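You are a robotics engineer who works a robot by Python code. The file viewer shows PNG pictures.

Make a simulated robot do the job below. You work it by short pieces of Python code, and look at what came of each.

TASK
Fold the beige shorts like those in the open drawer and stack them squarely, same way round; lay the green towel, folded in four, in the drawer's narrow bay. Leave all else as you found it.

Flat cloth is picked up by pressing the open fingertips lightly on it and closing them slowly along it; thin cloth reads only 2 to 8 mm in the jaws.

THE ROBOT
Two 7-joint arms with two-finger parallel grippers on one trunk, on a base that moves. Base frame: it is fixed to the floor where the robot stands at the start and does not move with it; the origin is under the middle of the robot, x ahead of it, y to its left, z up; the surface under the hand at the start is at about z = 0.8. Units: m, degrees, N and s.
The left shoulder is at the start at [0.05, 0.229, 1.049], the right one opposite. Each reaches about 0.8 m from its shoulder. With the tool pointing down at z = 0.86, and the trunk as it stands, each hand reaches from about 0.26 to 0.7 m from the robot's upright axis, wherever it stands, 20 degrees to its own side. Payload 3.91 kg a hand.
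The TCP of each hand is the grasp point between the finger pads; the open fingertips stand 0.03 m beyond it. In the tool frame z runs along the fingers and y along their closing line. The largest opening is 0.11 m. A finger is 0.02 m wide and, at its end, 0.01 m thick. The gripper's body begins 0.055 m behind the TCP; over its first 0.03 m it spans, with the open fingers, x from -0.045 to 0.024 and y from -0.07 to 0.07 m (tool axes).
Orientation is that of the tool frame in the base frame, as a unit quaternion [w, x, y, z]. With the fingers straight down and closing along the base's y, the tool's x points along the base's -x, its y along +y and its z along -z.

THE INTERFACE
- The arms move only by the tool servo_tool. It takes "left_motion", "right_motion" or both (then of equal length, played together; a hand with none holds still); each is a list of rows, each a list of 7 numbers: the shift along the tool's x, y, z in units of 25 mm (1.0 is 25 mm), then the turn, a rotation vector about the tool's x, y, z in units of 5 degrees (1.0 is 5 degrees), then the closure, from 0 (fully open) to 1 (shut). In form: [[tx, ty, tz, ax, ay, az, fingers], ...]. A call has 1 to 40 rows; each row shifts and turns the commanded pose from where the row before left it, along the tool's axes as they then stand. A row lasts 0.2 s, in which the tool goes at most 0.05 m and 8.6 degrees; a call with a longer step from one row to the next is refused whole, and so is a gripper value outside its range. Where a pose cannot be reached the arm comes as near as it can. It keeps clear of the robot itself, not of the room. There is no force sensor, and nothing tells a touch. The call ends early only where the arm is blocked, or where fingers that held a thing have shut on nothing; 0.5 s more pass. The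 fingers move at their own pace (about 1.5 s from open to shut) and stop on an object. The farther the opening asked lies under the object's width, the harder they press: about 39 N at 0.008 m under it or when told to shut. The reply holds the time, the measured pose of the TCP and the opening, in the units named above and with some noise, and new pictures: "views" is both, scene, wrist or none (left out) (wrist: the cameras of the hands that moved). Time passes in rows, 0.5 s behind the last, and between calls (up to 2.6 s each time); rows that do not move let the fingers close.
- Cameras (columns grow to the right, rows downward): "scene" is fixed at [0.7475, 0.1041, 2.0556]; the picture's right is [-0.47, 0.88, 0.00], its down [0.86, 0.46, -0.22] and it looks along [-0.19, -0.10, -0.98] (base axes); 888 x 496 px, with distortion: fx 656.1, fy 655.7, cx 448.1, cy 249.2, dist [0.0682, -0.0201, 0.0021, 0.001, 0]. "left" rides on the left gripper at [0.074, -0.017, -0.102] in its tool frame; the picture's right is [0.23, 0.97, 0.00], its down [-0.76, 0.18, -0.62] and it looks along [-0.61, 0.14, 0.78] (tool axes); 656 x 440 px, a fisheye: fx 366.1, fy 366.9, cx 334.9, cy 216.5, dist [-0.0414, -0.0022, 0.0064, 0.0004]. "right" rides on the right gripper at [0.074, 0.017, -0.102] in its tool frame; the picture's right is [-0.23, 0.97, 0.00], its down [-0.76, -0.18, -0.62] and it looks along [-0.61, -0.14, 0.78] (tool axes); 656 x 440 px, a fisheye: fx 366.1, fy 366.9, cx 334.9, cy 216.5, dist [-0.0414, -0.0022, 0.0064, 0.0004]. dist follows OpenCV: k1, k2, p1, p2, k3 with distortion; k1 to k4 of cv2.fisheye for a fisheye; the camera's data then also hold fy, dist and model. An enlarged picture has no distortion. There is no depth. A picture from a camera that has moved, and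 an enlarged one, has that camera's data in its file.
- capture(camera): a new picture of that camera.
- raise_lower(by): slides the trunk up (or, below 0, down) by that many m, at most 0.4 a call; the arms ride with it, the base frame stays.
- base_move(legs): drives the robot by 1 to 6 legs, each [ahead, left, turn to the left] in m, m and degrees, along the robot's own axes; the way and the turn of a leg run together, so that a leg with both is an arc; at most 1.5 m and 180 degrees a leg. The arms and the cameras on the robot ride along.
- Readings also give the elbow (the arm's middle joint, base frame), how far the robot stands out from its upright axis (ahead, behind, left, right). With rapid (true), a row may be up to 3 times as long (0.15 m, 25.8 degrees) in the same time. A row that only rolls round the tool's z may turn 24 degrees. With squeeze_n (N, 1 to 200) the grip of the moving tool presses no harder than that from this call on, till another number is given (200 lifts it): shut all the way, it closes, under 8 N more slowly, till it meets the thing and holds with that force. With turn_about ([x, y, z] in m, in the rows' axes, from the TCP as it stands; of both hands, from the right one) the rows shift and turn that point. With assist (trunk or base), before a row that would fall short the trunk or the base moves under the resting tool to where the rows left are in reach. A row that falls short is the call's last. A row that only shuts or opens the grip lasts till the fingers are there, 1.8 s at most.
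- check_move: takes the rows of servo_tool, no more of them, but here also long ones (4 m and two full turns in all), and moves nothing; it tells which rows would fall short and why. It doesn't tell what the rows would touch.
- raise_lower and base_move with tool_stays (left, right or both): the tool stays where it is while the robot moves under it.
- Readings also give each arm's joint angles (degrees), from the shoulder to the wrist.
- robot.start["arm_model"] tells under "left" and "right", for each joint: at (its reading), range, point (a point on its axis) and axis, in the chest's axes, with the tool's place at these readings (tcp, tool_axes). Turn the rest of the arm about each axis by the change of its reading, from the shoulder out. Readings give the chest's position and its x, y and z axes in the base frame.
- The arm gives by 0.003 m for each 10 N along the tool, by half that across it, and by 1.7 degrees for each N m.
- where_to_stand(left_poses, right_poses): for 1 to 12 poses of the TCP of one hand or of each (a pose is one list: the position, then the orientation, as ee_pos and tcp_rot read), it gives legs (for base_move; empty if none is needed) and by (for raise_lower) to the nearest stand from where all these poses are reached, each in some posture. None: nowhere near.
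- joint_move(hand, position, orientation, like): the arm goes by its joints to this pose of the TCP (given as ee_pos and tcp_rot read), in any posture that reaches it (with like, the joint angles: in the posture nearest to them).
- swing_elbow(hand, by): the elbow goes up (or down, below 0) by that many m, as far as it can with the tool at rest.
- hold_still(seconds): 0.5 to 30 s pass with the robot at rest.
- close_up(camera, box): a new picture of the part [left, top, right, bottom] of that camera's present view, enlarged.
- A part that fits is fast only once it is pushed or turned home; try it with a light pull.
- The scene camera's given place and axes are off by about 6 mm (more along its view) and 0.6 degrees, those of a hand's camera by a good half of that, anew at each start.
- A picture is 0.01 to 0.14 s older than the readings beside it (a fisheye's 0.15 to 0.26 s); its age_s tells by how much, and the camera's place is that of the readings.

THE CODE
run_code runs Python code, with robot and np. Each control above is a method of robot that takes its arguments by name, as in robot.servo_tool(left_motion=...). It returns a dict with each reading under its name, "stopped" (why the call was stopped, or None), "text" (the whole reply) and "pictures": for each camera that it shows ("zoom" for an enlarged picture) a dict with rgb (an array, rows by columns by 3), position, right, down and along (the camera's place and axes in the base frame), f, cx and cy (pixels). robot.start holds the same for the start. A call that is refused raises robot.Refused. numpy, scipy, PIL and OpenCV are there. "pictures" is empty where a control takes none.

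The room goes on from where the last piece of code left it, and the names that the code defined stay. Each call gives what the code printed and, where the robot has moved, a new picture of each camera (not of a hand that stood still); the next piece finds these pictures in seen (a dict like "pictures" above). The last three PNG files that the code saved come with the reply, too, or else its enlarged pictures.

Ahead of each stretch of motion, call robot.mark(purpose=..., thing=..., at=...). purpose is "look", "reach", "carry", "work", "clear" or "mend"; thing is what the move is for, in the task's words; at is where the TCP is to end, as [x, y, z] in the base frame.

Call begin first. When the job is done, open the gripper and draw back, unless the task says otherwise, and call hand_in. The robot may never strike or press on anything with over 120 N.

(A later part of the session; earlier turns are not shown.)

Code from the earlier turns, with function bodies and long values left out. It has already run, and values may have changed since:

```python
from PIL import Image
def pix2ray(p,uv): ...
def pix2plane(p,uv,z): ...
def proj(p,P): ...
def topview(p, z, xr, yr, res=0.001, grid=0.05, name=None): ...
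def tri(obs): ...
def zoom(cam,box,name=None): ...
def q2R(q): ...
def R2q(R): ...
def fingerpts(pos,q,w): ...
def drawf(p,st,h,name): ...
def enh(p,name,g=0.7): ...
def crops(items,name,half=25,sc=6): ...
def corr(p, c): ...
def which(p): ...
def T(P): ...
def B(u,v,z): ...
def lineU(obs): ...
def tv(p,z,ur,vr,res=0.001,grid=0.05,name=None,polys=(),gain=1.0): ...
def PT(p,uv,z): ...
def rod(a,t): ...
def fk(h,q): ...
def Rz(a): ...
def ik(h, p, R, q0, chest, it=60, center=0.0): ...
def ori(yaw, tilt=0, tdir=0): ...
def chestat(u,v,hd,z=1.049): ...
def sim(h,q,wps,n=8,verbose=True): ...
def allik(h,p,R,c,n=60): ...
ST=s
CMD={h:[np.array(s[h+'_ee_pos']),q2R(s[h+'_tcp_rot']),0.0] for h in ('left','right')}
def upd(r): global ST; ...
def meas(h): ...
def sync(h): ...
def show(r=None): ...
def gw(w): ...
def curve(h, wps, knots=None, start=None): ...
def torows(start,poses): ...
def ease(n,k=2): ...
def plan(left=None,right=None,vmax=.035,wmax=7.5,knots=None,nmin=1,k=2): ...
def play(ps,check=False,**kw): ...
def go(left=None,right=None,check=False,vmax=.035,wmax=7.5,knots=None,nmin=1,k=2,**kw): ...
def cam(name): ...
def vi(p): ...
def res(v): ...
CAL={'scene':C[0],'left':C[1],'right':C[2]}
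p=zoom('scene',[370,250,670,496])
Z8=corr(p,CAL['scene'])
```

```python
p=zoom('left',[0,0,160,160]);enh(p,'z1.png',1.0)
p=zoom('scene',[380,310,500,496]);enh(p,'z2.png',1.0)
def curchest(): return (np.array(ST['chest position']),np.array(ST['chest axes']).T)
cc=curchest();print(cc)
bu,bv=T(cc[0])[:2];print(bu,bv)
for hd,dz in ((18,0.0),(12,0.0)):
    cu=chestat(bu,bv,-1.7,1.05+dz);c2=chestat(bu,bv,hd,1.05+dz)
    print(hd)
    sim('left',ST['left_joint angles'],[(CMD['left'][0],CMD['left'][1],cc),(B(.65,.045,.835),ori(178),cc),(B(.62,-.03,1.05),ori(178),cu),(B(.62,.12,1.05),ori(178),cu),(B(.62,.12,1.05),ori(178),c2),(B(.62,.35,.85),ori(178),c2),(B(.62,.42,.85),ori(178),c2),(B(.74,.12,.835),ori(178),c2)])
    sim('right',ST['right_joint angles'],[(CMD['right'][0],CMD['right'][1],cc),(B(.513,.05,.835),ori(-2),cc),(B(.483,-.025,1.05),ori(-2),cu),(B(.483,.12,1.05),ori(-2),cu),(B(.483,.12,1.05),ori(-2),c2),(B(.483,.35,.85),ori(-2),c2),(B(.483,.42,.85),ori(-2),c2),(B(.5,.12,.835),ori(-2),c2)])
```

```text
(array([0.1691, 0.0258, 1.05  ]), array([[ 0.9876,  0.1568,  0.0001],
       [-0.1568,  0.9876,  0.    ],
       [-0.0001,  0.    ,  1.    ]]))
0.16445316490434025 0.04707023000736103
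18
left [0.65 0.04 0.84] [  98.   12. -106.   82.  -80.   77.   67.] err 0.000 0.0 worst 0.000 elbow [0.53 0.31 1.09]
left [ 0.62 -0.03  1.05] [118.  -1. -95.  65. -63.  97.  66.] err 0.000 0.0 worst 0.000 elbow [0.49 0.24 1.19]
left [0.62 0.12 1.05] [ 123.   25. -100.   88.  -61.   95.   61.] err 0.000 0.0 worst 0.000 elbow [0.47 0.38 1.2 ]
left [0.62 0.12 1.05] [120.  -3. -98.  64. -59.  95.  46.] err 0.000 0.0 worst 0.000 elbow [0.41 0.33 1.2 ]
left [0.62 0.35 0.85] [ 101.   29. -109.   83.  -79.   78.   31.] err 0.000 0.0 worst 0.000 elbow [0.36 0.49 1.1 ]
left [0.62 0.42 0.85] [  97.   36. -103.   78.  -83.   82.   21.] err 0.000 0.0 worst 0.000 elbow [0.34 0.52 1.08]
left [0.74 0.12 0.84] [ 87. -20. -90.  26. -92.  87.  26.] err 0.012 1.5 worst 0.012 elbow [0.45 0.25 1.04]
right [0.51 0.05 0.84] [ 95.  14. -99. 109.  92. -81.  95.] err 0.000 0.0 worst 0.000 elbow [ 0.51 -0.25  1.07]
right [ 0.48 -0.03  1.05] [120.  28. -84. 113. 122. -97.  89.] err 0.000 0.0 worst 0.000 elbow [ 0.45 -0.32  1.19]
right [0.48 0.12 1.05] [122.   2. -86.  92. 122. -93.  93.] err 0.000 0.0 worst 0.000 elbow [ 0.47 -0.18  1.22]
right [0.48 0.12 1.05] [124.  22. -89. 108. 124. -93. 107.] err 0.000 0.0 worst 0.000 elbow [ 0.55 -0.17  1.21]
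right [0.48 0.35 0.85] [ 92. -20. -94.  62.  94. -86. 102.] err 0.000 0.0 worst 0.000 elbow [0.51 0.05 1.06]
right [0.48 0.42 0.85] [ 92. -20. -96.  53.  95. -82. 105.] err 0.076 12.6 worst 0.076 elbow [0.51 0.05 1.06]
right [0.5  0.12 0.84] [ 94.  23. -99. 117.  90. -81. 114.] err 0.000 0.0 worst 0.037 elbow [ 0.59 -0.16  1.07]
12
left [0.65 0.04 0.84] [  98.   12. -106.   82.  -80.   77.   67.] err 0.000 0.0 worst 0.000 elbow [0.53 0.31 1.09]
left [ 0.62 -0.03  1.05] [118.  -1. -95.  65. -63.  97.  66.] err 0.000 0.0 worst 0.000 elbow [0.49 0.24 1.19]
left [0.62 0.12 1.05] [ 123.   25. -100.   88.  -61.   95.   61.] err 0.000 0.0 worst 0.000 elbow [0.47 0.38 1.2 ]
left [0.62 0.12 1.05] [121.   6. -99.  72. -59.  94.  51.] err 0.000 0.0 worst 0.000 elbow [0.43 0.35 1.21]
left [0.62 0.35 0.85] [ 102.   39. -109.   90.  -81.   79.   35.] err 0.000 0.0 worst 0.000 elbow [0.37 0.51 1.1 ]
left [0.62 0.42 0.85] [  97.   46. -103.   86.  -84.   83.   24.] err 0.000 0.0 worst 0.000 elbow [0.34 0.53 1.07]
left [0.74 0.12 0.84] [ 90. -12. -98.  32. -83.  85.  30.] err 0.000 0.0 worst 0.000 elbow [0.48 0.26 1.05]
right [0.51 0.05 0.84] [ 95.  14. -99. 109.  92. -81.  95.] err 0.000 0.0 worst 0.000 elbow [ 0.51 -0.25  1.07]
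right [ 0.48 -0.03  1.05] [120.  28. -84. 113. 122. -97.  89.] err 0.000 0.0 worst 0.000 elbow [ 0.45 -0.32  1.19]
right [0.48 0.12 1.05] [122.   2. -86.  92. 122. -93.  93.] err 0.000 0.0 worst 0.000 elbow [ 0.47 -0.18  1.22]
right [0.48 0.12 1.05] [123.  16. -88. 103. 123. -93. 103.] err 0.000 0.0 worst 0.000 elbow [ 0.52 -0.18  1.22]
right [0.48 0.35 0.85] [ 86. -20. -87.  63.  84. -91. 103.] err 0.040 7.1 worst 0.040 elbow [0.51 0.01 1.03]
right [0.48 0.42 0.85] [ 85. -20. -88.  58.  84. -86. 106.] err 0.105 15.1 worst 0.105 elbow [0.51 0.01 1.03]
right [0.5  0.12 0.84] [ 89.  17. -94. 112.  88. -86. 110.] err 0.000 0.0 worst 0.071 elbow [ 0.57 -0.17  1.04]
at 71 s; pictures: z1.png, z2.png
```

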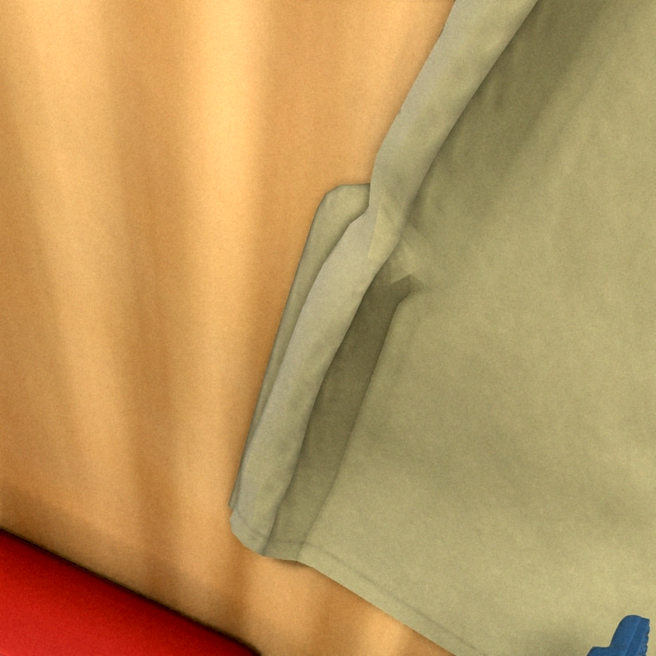

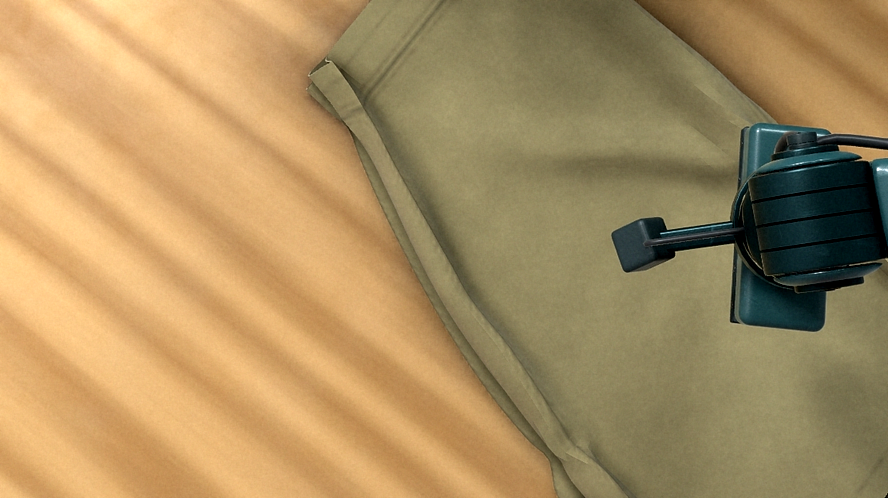

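```python
robot.mark(purpose='mend',thing='beige shorts, smooth the outer seam',at=list(B(.782,.40,.8335)))
go(left=[(B(.745,.40,.885),ori(162),0.),(B(.76,.405,.8335),ori(168),0.)],knots=[0,.7,1]);show()
La=cam('left')
go(left=[(B(.782,.40,.833),ori(168),0.)],vmax=.007);show()
Image.fromarray(La['rgb']).save('z1.png')
```

```text
t 73.5 stopped None base [0.169, 0.0267, -9.0] chest z 1.0503 out [0.69, 0.3, 0.48, 0.38]
  left [0.76   0.4051 0.834 ] err mm [-0.   0.1  0.5] deg 0.2 w 0.1098 [99.8, 40.9, -116.8, 56.7, -72.3, 77.7, 1.8] elb [0.47 0.46 1.08]
  right [0.505  0.0109 0.9199] err mm [ 0.   0.9 -0.1] deg 0.3 w 0.0496 [100.5, 22.0, -88.9, 115.4, 100.7, -90.5, 91.6] elb [ 0.49 -0.29  1.1 ]
t 75.0 stopped None base [0.169, 0.0267, -9.0] chest z 1.0502 out [0.71, 0.3, 0.46, 0.38]
  left [0.7821 0.3998 0.8334] err mm [ 0.1 -0.2  0.4] deg 0.2 w 0.1098 [97.2, 35.4, -115.4, 46.7, -70.9, 79.2, -2.3] elb [0.49 0.43 1.07]
  right [0.5049 0.0109 0.92  ] err mm [-0.1  0.9  0. ] deg 0.3 w 0.0496 [100.5, 22.0, -88.9, 115.4, 100.7, -90.5, 91.6] elb [ 0.49 -0.29  1.1 ]
at 75 s; pictures: scene, left, z1.png
```

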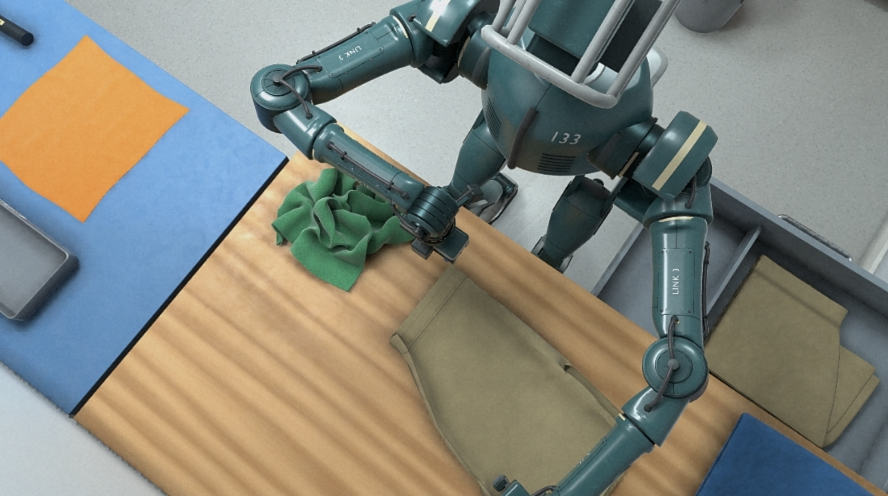

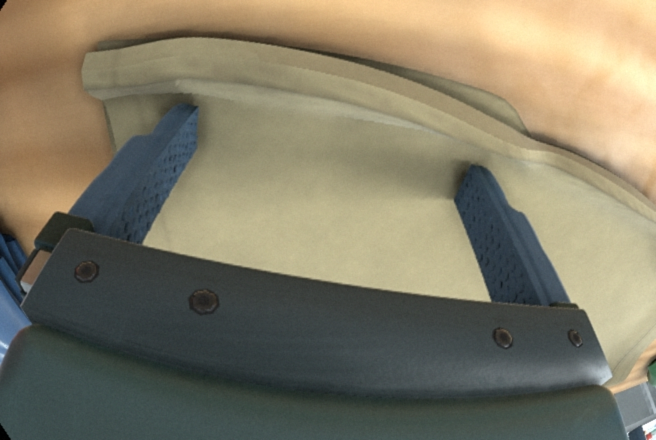

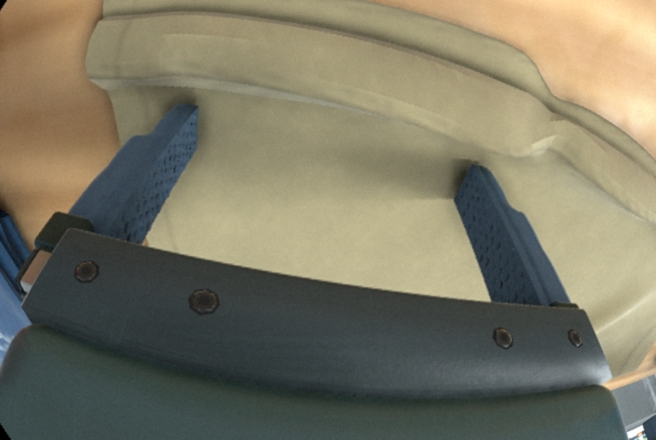

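```python
p=zoom('scene',[370,250,670,496]);Z8=corr(p,CAL['scene'])
tv(Z8,0.806,(0.42,0.9),(-0.05,0.6),res=0.0006,name='t2.png');
p=zoom('left',[60,20,300,200]);enh(p,'z1.png',1.0)
p=zoom('left',[420,60,656,260]);enh(p,'z2.png',1.0)
```

```text
at 75 s; pictures: t2.png, z1.png, z2.png
```

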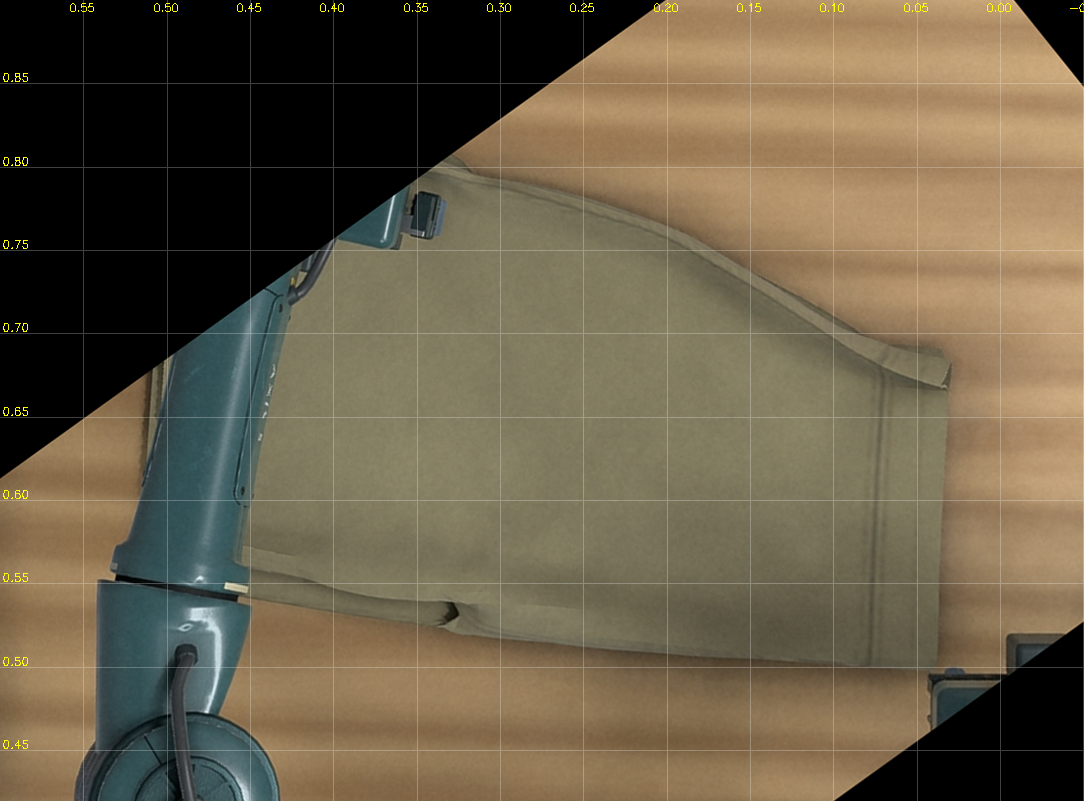

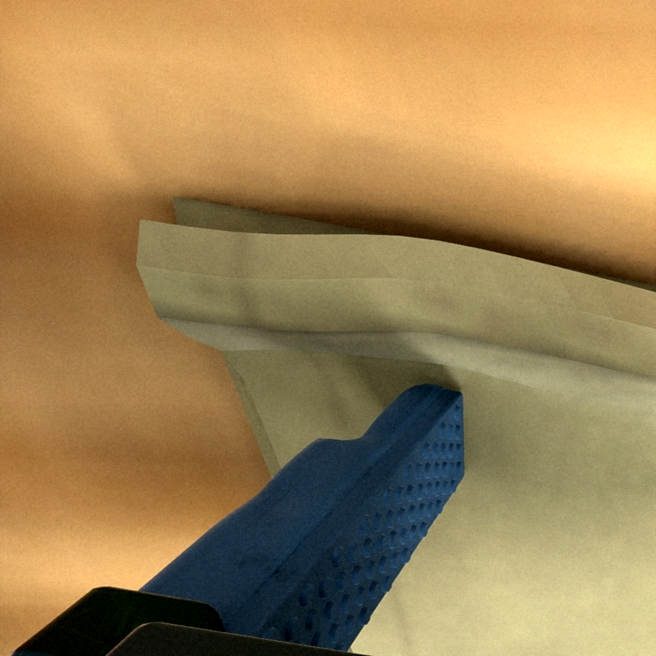

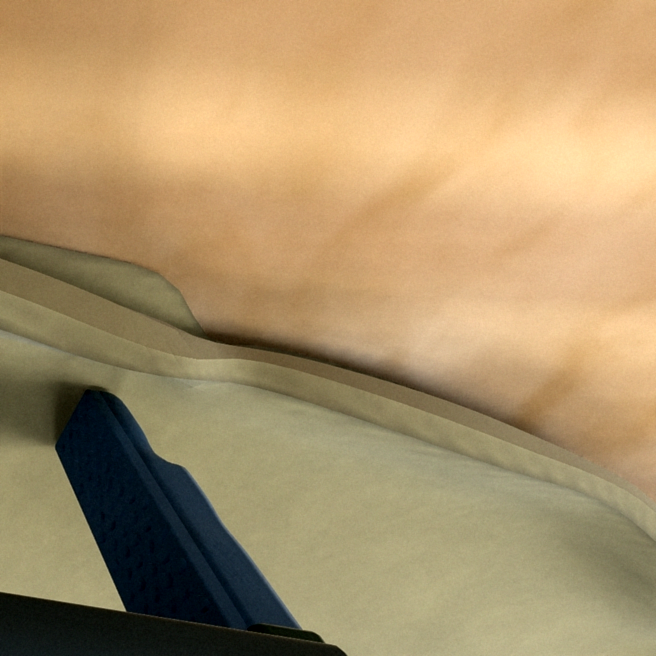

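```python
def tip(u,v,z,R): return B(u,v,z)-0.03*R[:,2]
ZC_={'left':0.7986,'right':0.7986}
robot.mark(purpose='reach',thing='beige shorts, waistband',at=list(B(.648,.05,.832)))
RL=ori(178,5,88);RR=ori(-2,5,88)
L=[(B(.775,.39,.885),ori(169),0.),(B(.70,.16,.895),ori(176),gw(.06)),(tip(.648,.051,.84,RL),RL,gw(.05))]
R_=[(B(.505,.014,.917),ori(0),gw(.05)),(B(.51,.04,.895),ori(-1),gw(.05)),(tip(.515,.056,.84,RR),RR,gw(.05))]
r=go(left=L,right=R_,knots=[0,.15,.68,1],check=True)
if 'every row' in r['text']:
    go(left=L,right=R_,knots=[0,.15,.68,1]);show()
    tv(cam('left'),0.81,(0.45,0.75),(-0.08,0.2),res=0.0005,grid=.02,name='t1.png');tv(cam('right'),0.81,(0.45,0.75),(-0.08,0.2),res=0.0005,grid=.02,name='t2.png')
```

```text
19 rows: every row is in reach
t 79.3 stopped None base [0.169, 0.0267, -9.0] chest z 1.05 out [0.58, 0.3, 0.32, 0.35]
  left [0.6484 0.0487 0.8707] err mm [0.5 0.3 0.8] deg 0.2 w 0.0513 [108.6, 8.1, -114.3, 80.7, -69.3, 77.3, 65.3] elb [0.52 0.29 1.14]
  right [0.5145 0.0536 0.8694] err mm [-0.4  0.2 -0.5] deg 0.3 w 0.0496 [94.0, 16.8, -92.2, 111.1, 92.9, -82.8, 94.3] elb [ 0.51 -0.26  1.07]
at 79 s; pictures: scene, right, left, t1.png, t2.png
```

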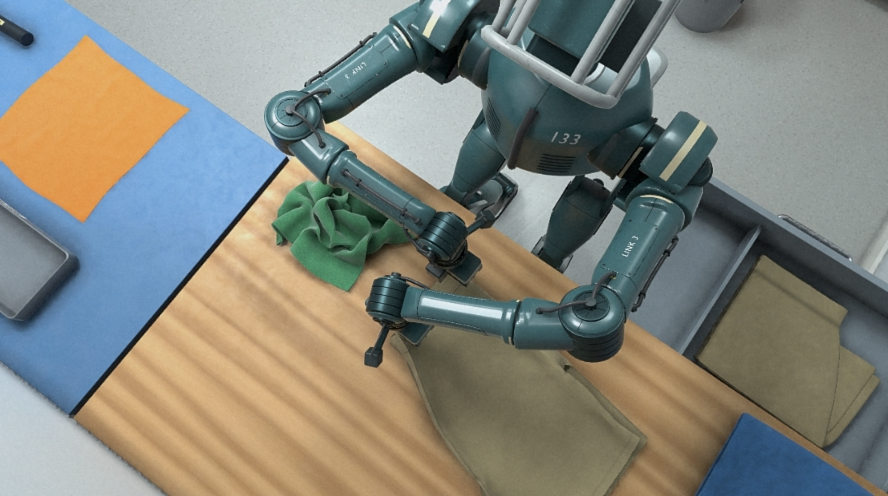

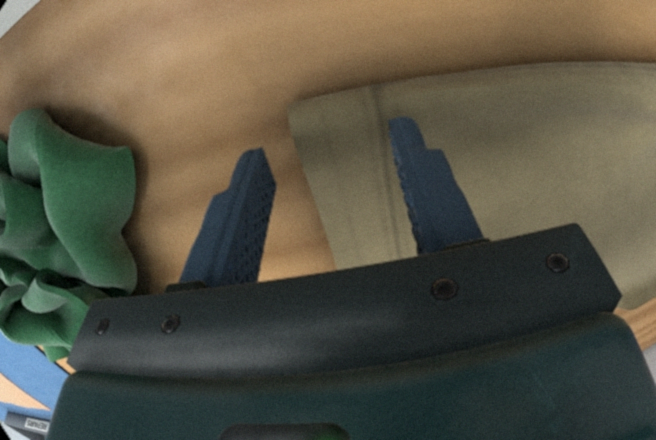

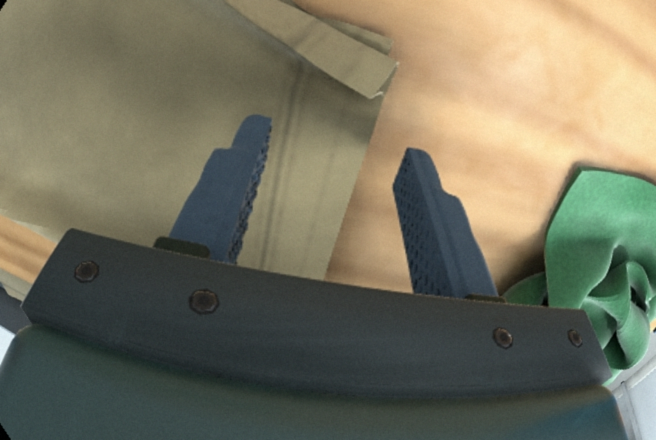

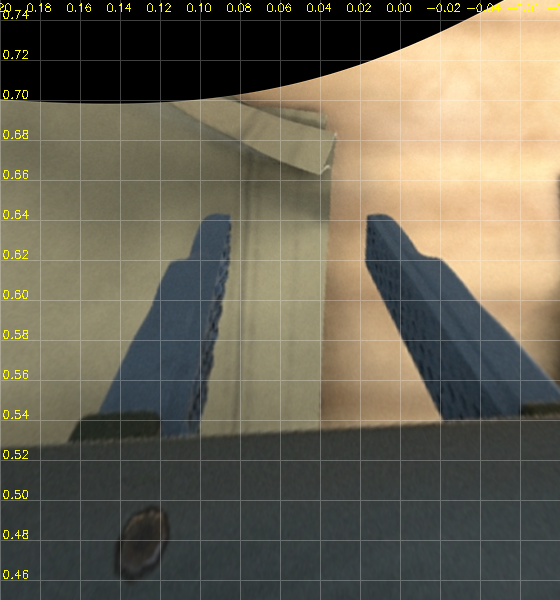

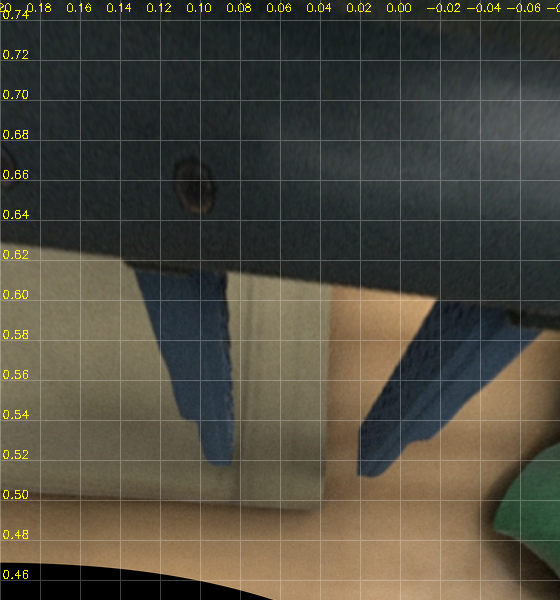

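```python
RL=ori(178,6.5,88);RR=ori(-2,7.5,88)
go(left=[(tip(.649,.056,.815,RL),RL,None),(tip(.649,.056,.801,RL),RL,None)],right=[(tip(.517,.058,.815,RR),RR,None),(tip(.517,.058,.8015,RR),RR,None)],knots=[0,.55,1],nmin=7);show()
zoom('left',[220,60,460,260],'z1.png');zoom('right',[200,60,460,260],'z2.png');
```

```text
t 81.1 stopped None base [0.169, 0.0267, -9.0] chest z 1.0501 out [0.58, 0.3, 0.31, 0.36]
  left [0.6491 0.0524 0.8321] err mm [ 0.2 -0.2  1.3] deg 0.1 w 0.0513 [105.1, 6.7, -117.1, 80.0, -72.4, 74.9, 66.3] elb [0.52 0.28 1.12]
  right [0.5169 0.0545 0.835 ] err mm [0.  0.4 3.8] deg 0.3 w 0.0496 [89.7, 18.0, -94.7, 111.4, 87.4, -78.4, 93.8] elb [ 0.51 -0.27  1.05]
at 81 s; pictures: scene, right, left, z1.png, z2.png
```

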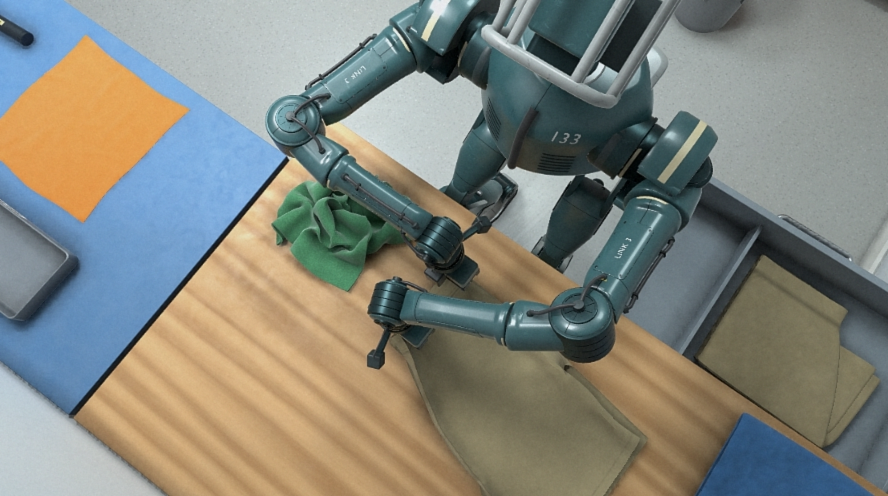

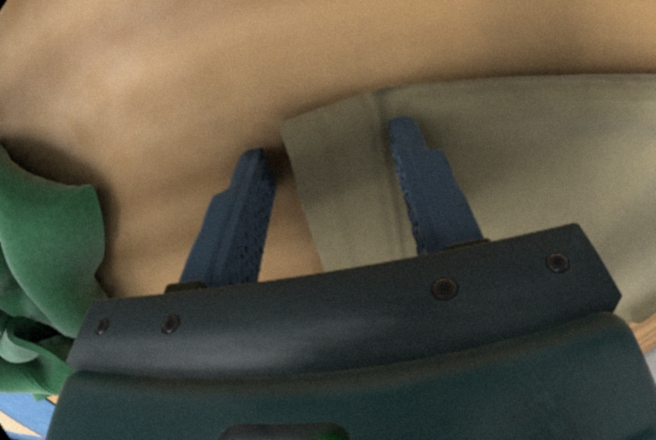

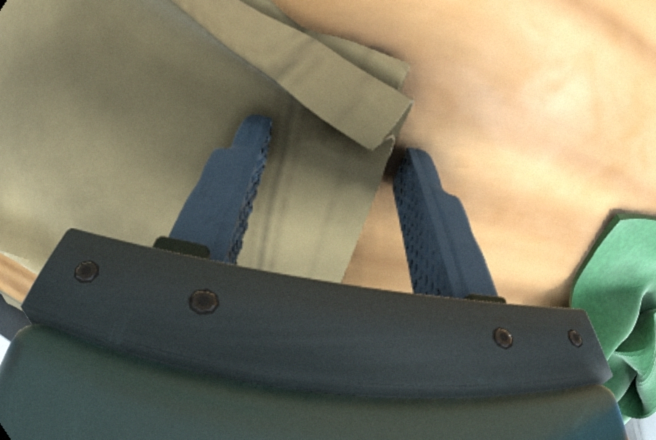

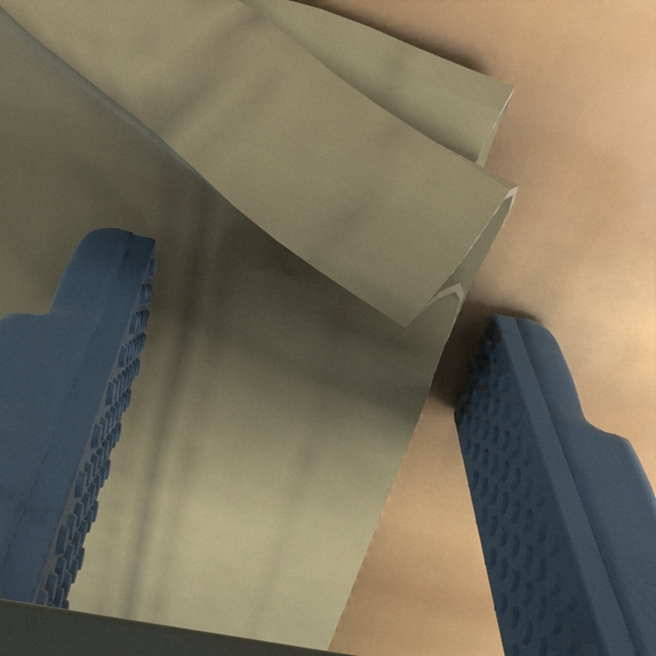

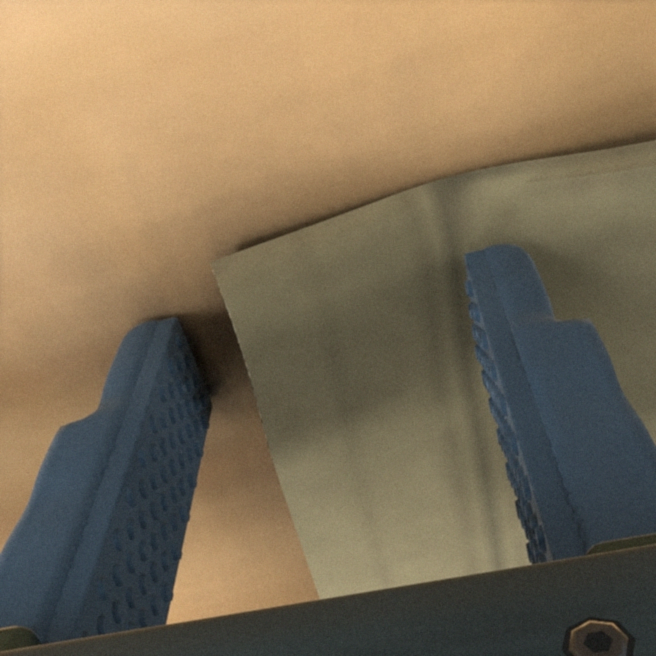

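```python
def edgepinch(yaw,tdir,u_in,v_in,w0,w1,dh,zt,press=0.002,n=9,cap=15):
    # inner fingertip stays at (u_in,v_in); outer one slides on the table toward it along tdir
    d=np.array([np.cos(np.radians(tdir)),np.sin(np.radians(tdir))]);out=[]
    for w in np.linspace(w0,w1,n+1)[1:]:
        th=min(cap,np.degrees(np.arctan2(dh,w+.01)));R=ori(yaw,th,tdir)
        c=np.array([u_in,v_in])-d*w/2
        out.append((tip(c[0],c[1],zt+(w/2+.01)*np.sin(np.radians(th))-press,R),R,gw(w)))
    return out+[(out[-1][0],out[-1][1],1.0)]
robot.mark(purpose='work',thing='beige shorts, pinch the waistband',at=list(B(.649,.07,.832)))
ps={'left':edgepinch(178,88,.650,.081,.05,.016,.007,.7983),'right':edgepinch(-2,88,.518,.083,.05,.016,.008,.8007)}
play(ps);show()
zoom('left',[220,60,460,260],'z1.png');zoom('right',[200,60,460,260],'z2.png');
```

```text
t 84.2 stopped None base [0.169, 0.0268, -9.0] chest z 1.0494 out [0.58, 0.3, 0.3, 0.37]
  left [0.6481 0.0654 0.8332] err mm [-1.3  0.1  3.3] deg 0.4 w 0.0097 [107.0, 2.8, -120.8, 78.0, -71.8, 79.9, 66.9] elb [0.52 0.26 1.13]
  right [0.5185 0.0687 0.8375] err mm [1.  1.5 5.2] deg 0.9 w 0.0054 [87.7, 20.6, -93.2, 113.2, 85.1, -71.5, 93.1] elb [ 0.5  -0.28  1.04]
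at 84 s; pictures: scene, right, left, z1.png, z2.png
```

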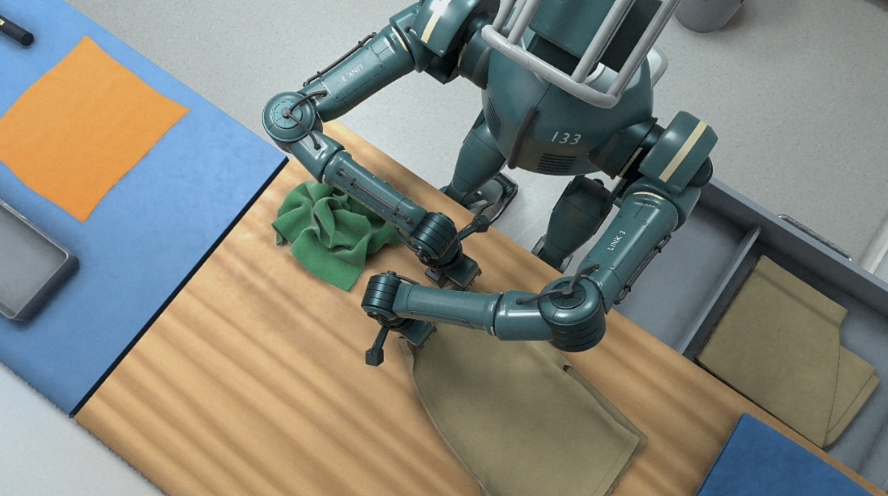

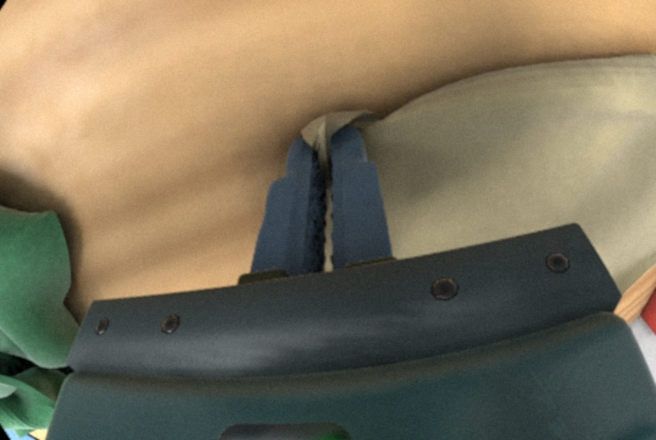

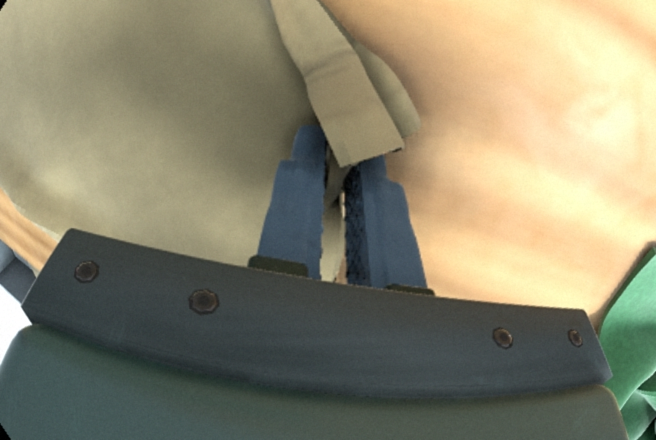

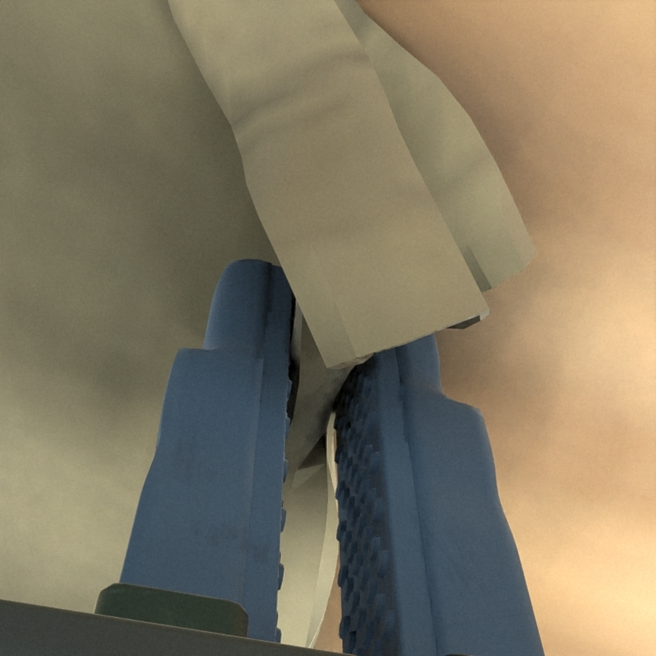

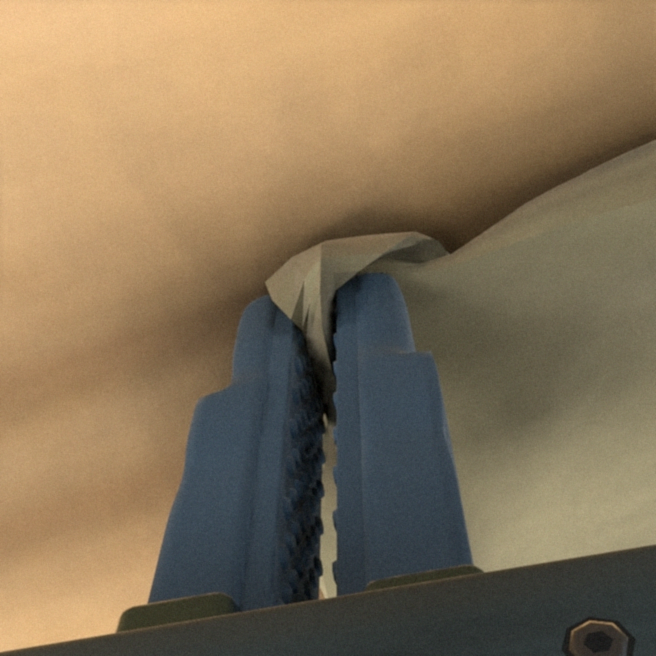

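```python
robot.mark(purpose='work',thing='beige shorts, lift the waist',at=list(B(.64,.06,.895)))
RL=ori(178,5,88);RR=ori(-2,5,88)
go(left=[(tip(.648,.066,.865,RL),RL,1.)],right=[(tip(.516,.069,.865,RR),RR,1.)],vmax=.015);show()
zoom('left',[180,0,520,300],'z1.png');zoom('right',[180,20,500,300],'z2.png');zoom('scene',[350,230,520,390],'z3.png');
```

```text
t 86.0 stopped None base [0.169, 0.0267, -9.0] chest z 1.0497 out [0.58, 0.3, 0.33, 0.34]
  left [0.6472 0.0639 0.8941] err mm [-0.7  0.5 -0.8] deg 0.4 w 0.0087 [111.7, 10.4, -114.3, 82.7, -67.5, 79.1, 64.3] elb [0.51 0.3  1.16]
  right [0.5161 0.0664 0.895 ] err mm [0.2 0.  0.1] deg 0.3 w 0.0044 [96.7, 14.5, -90.2, 108.9, 95.9, -84.4, 94.6] elb [ 0.51 -0.25  1.09]
at 86 s; pictures: scene, right, left, z1.png, z2.png, z3.png
```

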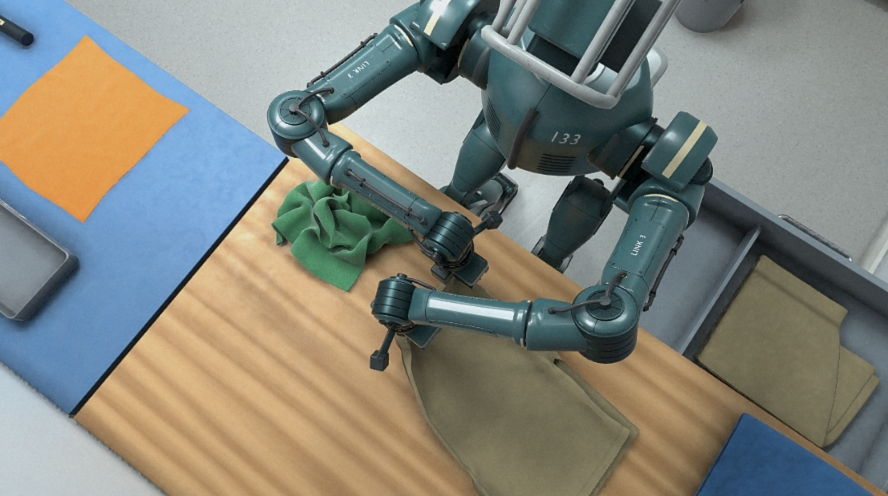

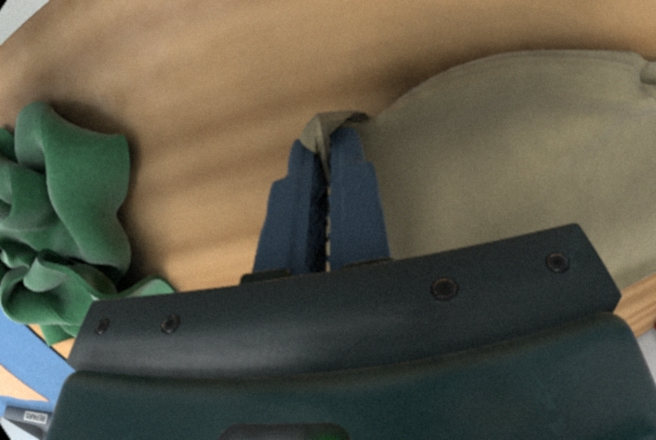

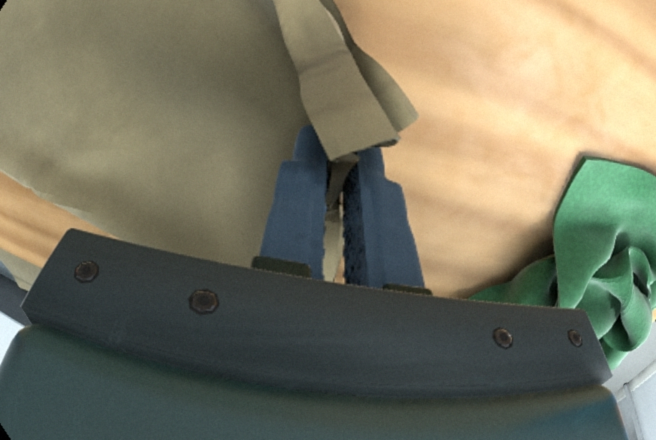

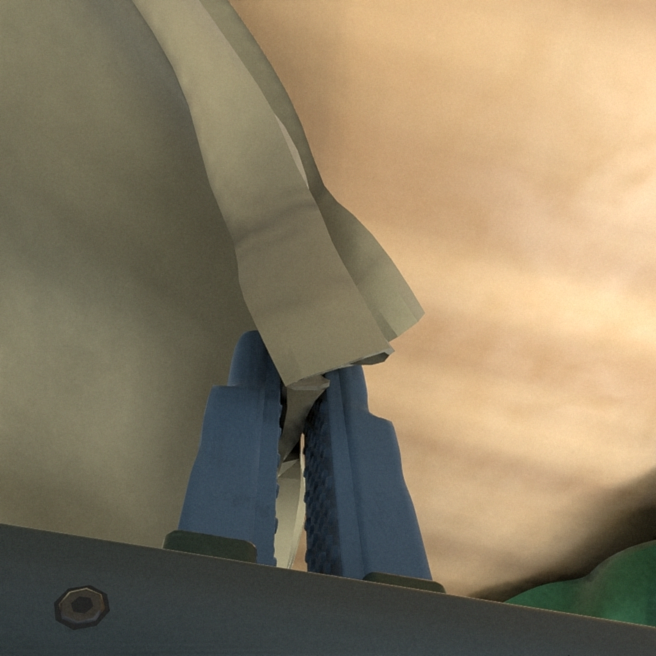

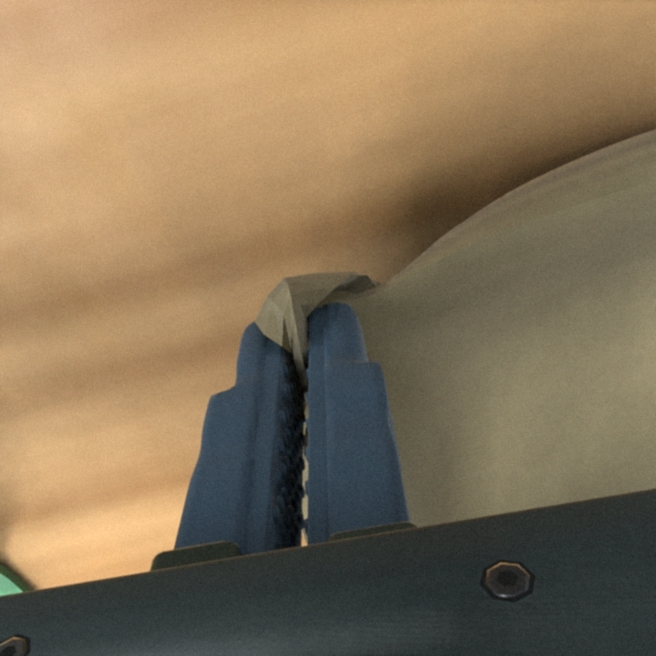

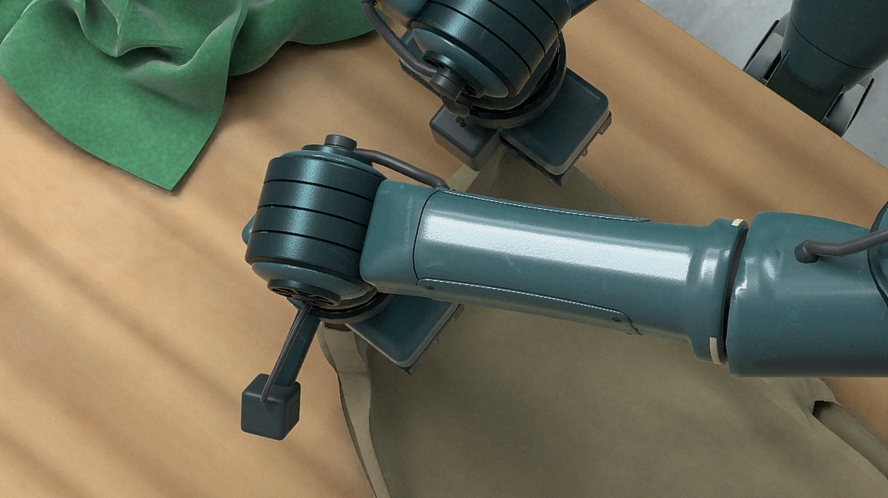

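```python
robot.mark(purpose='work',thing='beige shorts, fold waist over hems',at=list(B(.63,-.055,1.065)))
RL=ori(178,0,88);RR=ori(-2,0,88)
L=[(tip(.640,.005,.945,RL),RL,1.),(tip(.630,-.055,1.035,RL),RL,1.)]
R_=[(tip(.508,.008,.945,RR),RR,1.),(tip(.498,-.052,1.035,RR),RR,1.)]
r=go(left=L,right=R_,knots=[0,.48,1],vmax=.018,check=True)
if 'every row' in r['text']:
    go(left=L,right=R_,knots=[0,.48,1],vmax=.018);show()
    tv(cam('scene'),0.806,(0.35,0.95),(-0.3,0.6),res=0.0008,name='t2.png')
```

```text
14 rows: every row is in reach
t 89.2 stopped None base [0.169, 0.0267, -9.0] chest z 1.049 out [0.57, 0.3, 0.3, 0.44]
  left [ 0.6301 -0.0553  1.0645] err mm [ 0.1 -0.3 -0.5] deg 0.4 w 0.0087 [121.8, -9.0, -100.8, 52.5, -55.8, 97.6, 60.4] elb [0.48 0.2  1.2 ]
  right [ 0.4987 -0.0522  1.0647] err mm [ 0.7 -0.2 -0.3] deg 0.1 w 0.0044 [116.6, 31.8, -79.7, 110.6, 120.6, -103.5, 84.9] elb [ 0.45 -0.34  1.18]
at 89 s; pictures: scene, right, left, t2.png
```

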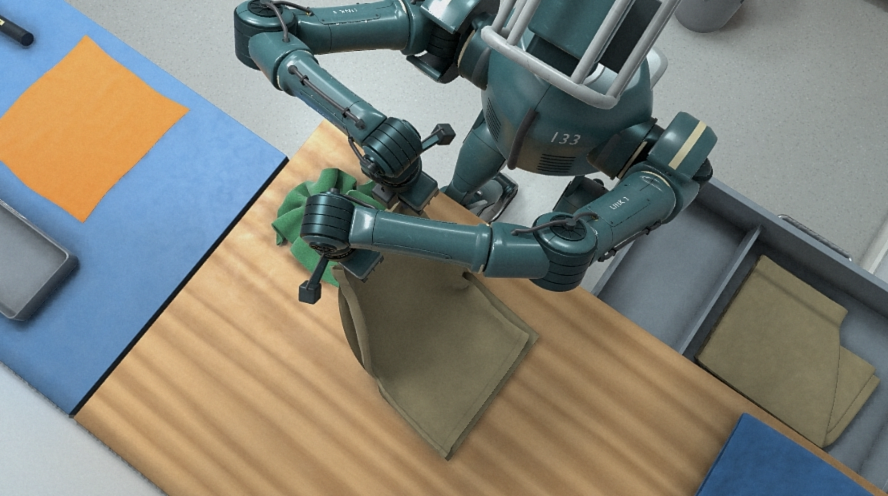

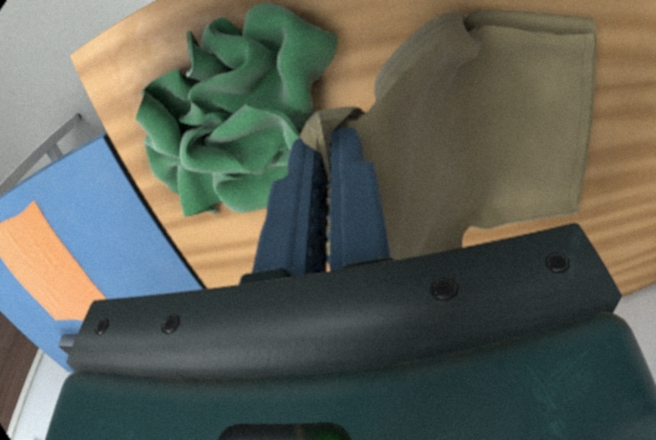

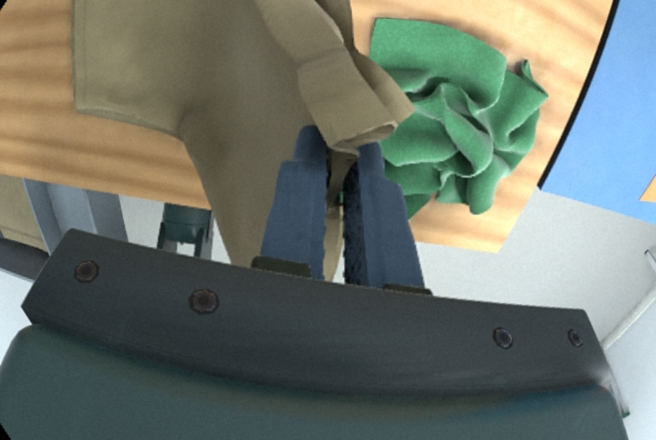

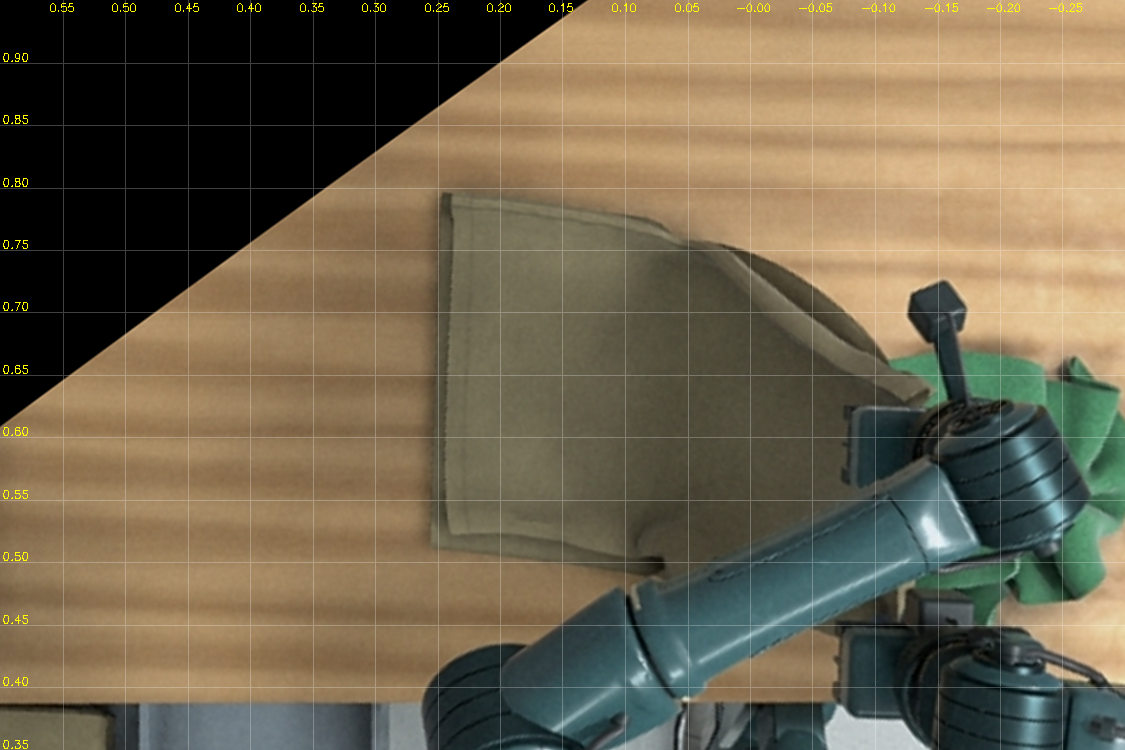

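```python
upd(robot.base_move(legs=[[0,0,17]]));sync('left');sync('right');show()
def ori2(yaw,tv_,tu_):
    # lean of the fingers toward +v by tv_ and toward +u by tu_
    return ori(yaw,np.hypot(tv_,tu_),np.degrees(np.arctan2(tv_,tu_)))
def stroke(back=12,out=7):
    L=[];R_=[]
    for v_,z_,f in ((.165,.99,.4),(.24,.915,.8),(.277,.845,1.)):
        RL=ori2(178+ (17*(1-f) if f<.5 else 0)*.4,-back*f,-out);RR=ori2(-2+(17*(1-f) if f<.5 else 0)*.4,-back*f,out)
        L.append((tip(.640,v_-.002+(0.008 if f<.5 else 0),z_,RL),RL,1.));R_.append((tip(.508,v_+.002,z_,RR),RR,1.))
    return L,R_
L,R_=stroke()
go(left=L,right=R_,knots=[0,.4,.75,1],vmax=.02,check=True)
tv(cam('scene'),0.806,(0.35,0.95),(-0.3,0.6),res=0.0008,name='t2.png');
```

```text
t 90.9 stopped None base [0.1687, 0.0262, 8.5] chest z 1.0492 out [0.57, 0.3, 0.3, 0.44]
  left [0.6386 0.0883 1.0653] err mm [0. 0. 0.] deg 0.0 w 0.0083 [121.8, -8.8, -100.7, 52.7, -55.8, 97.5, 60.4] elb [0.42 0.29 1.21]
  right [0.5122 0.0525 1.0642] err mm [0. 0. 0.] deg 0.0 w 0.0044 [116.6, 31.6, -79.8, 110.6, 120.6, -103.5, 85.0] elb [ 0.55 -0.24  1.18]
19 rows: every row is in reach
at 91 s; pictures: scene, right, left, t2.png
```

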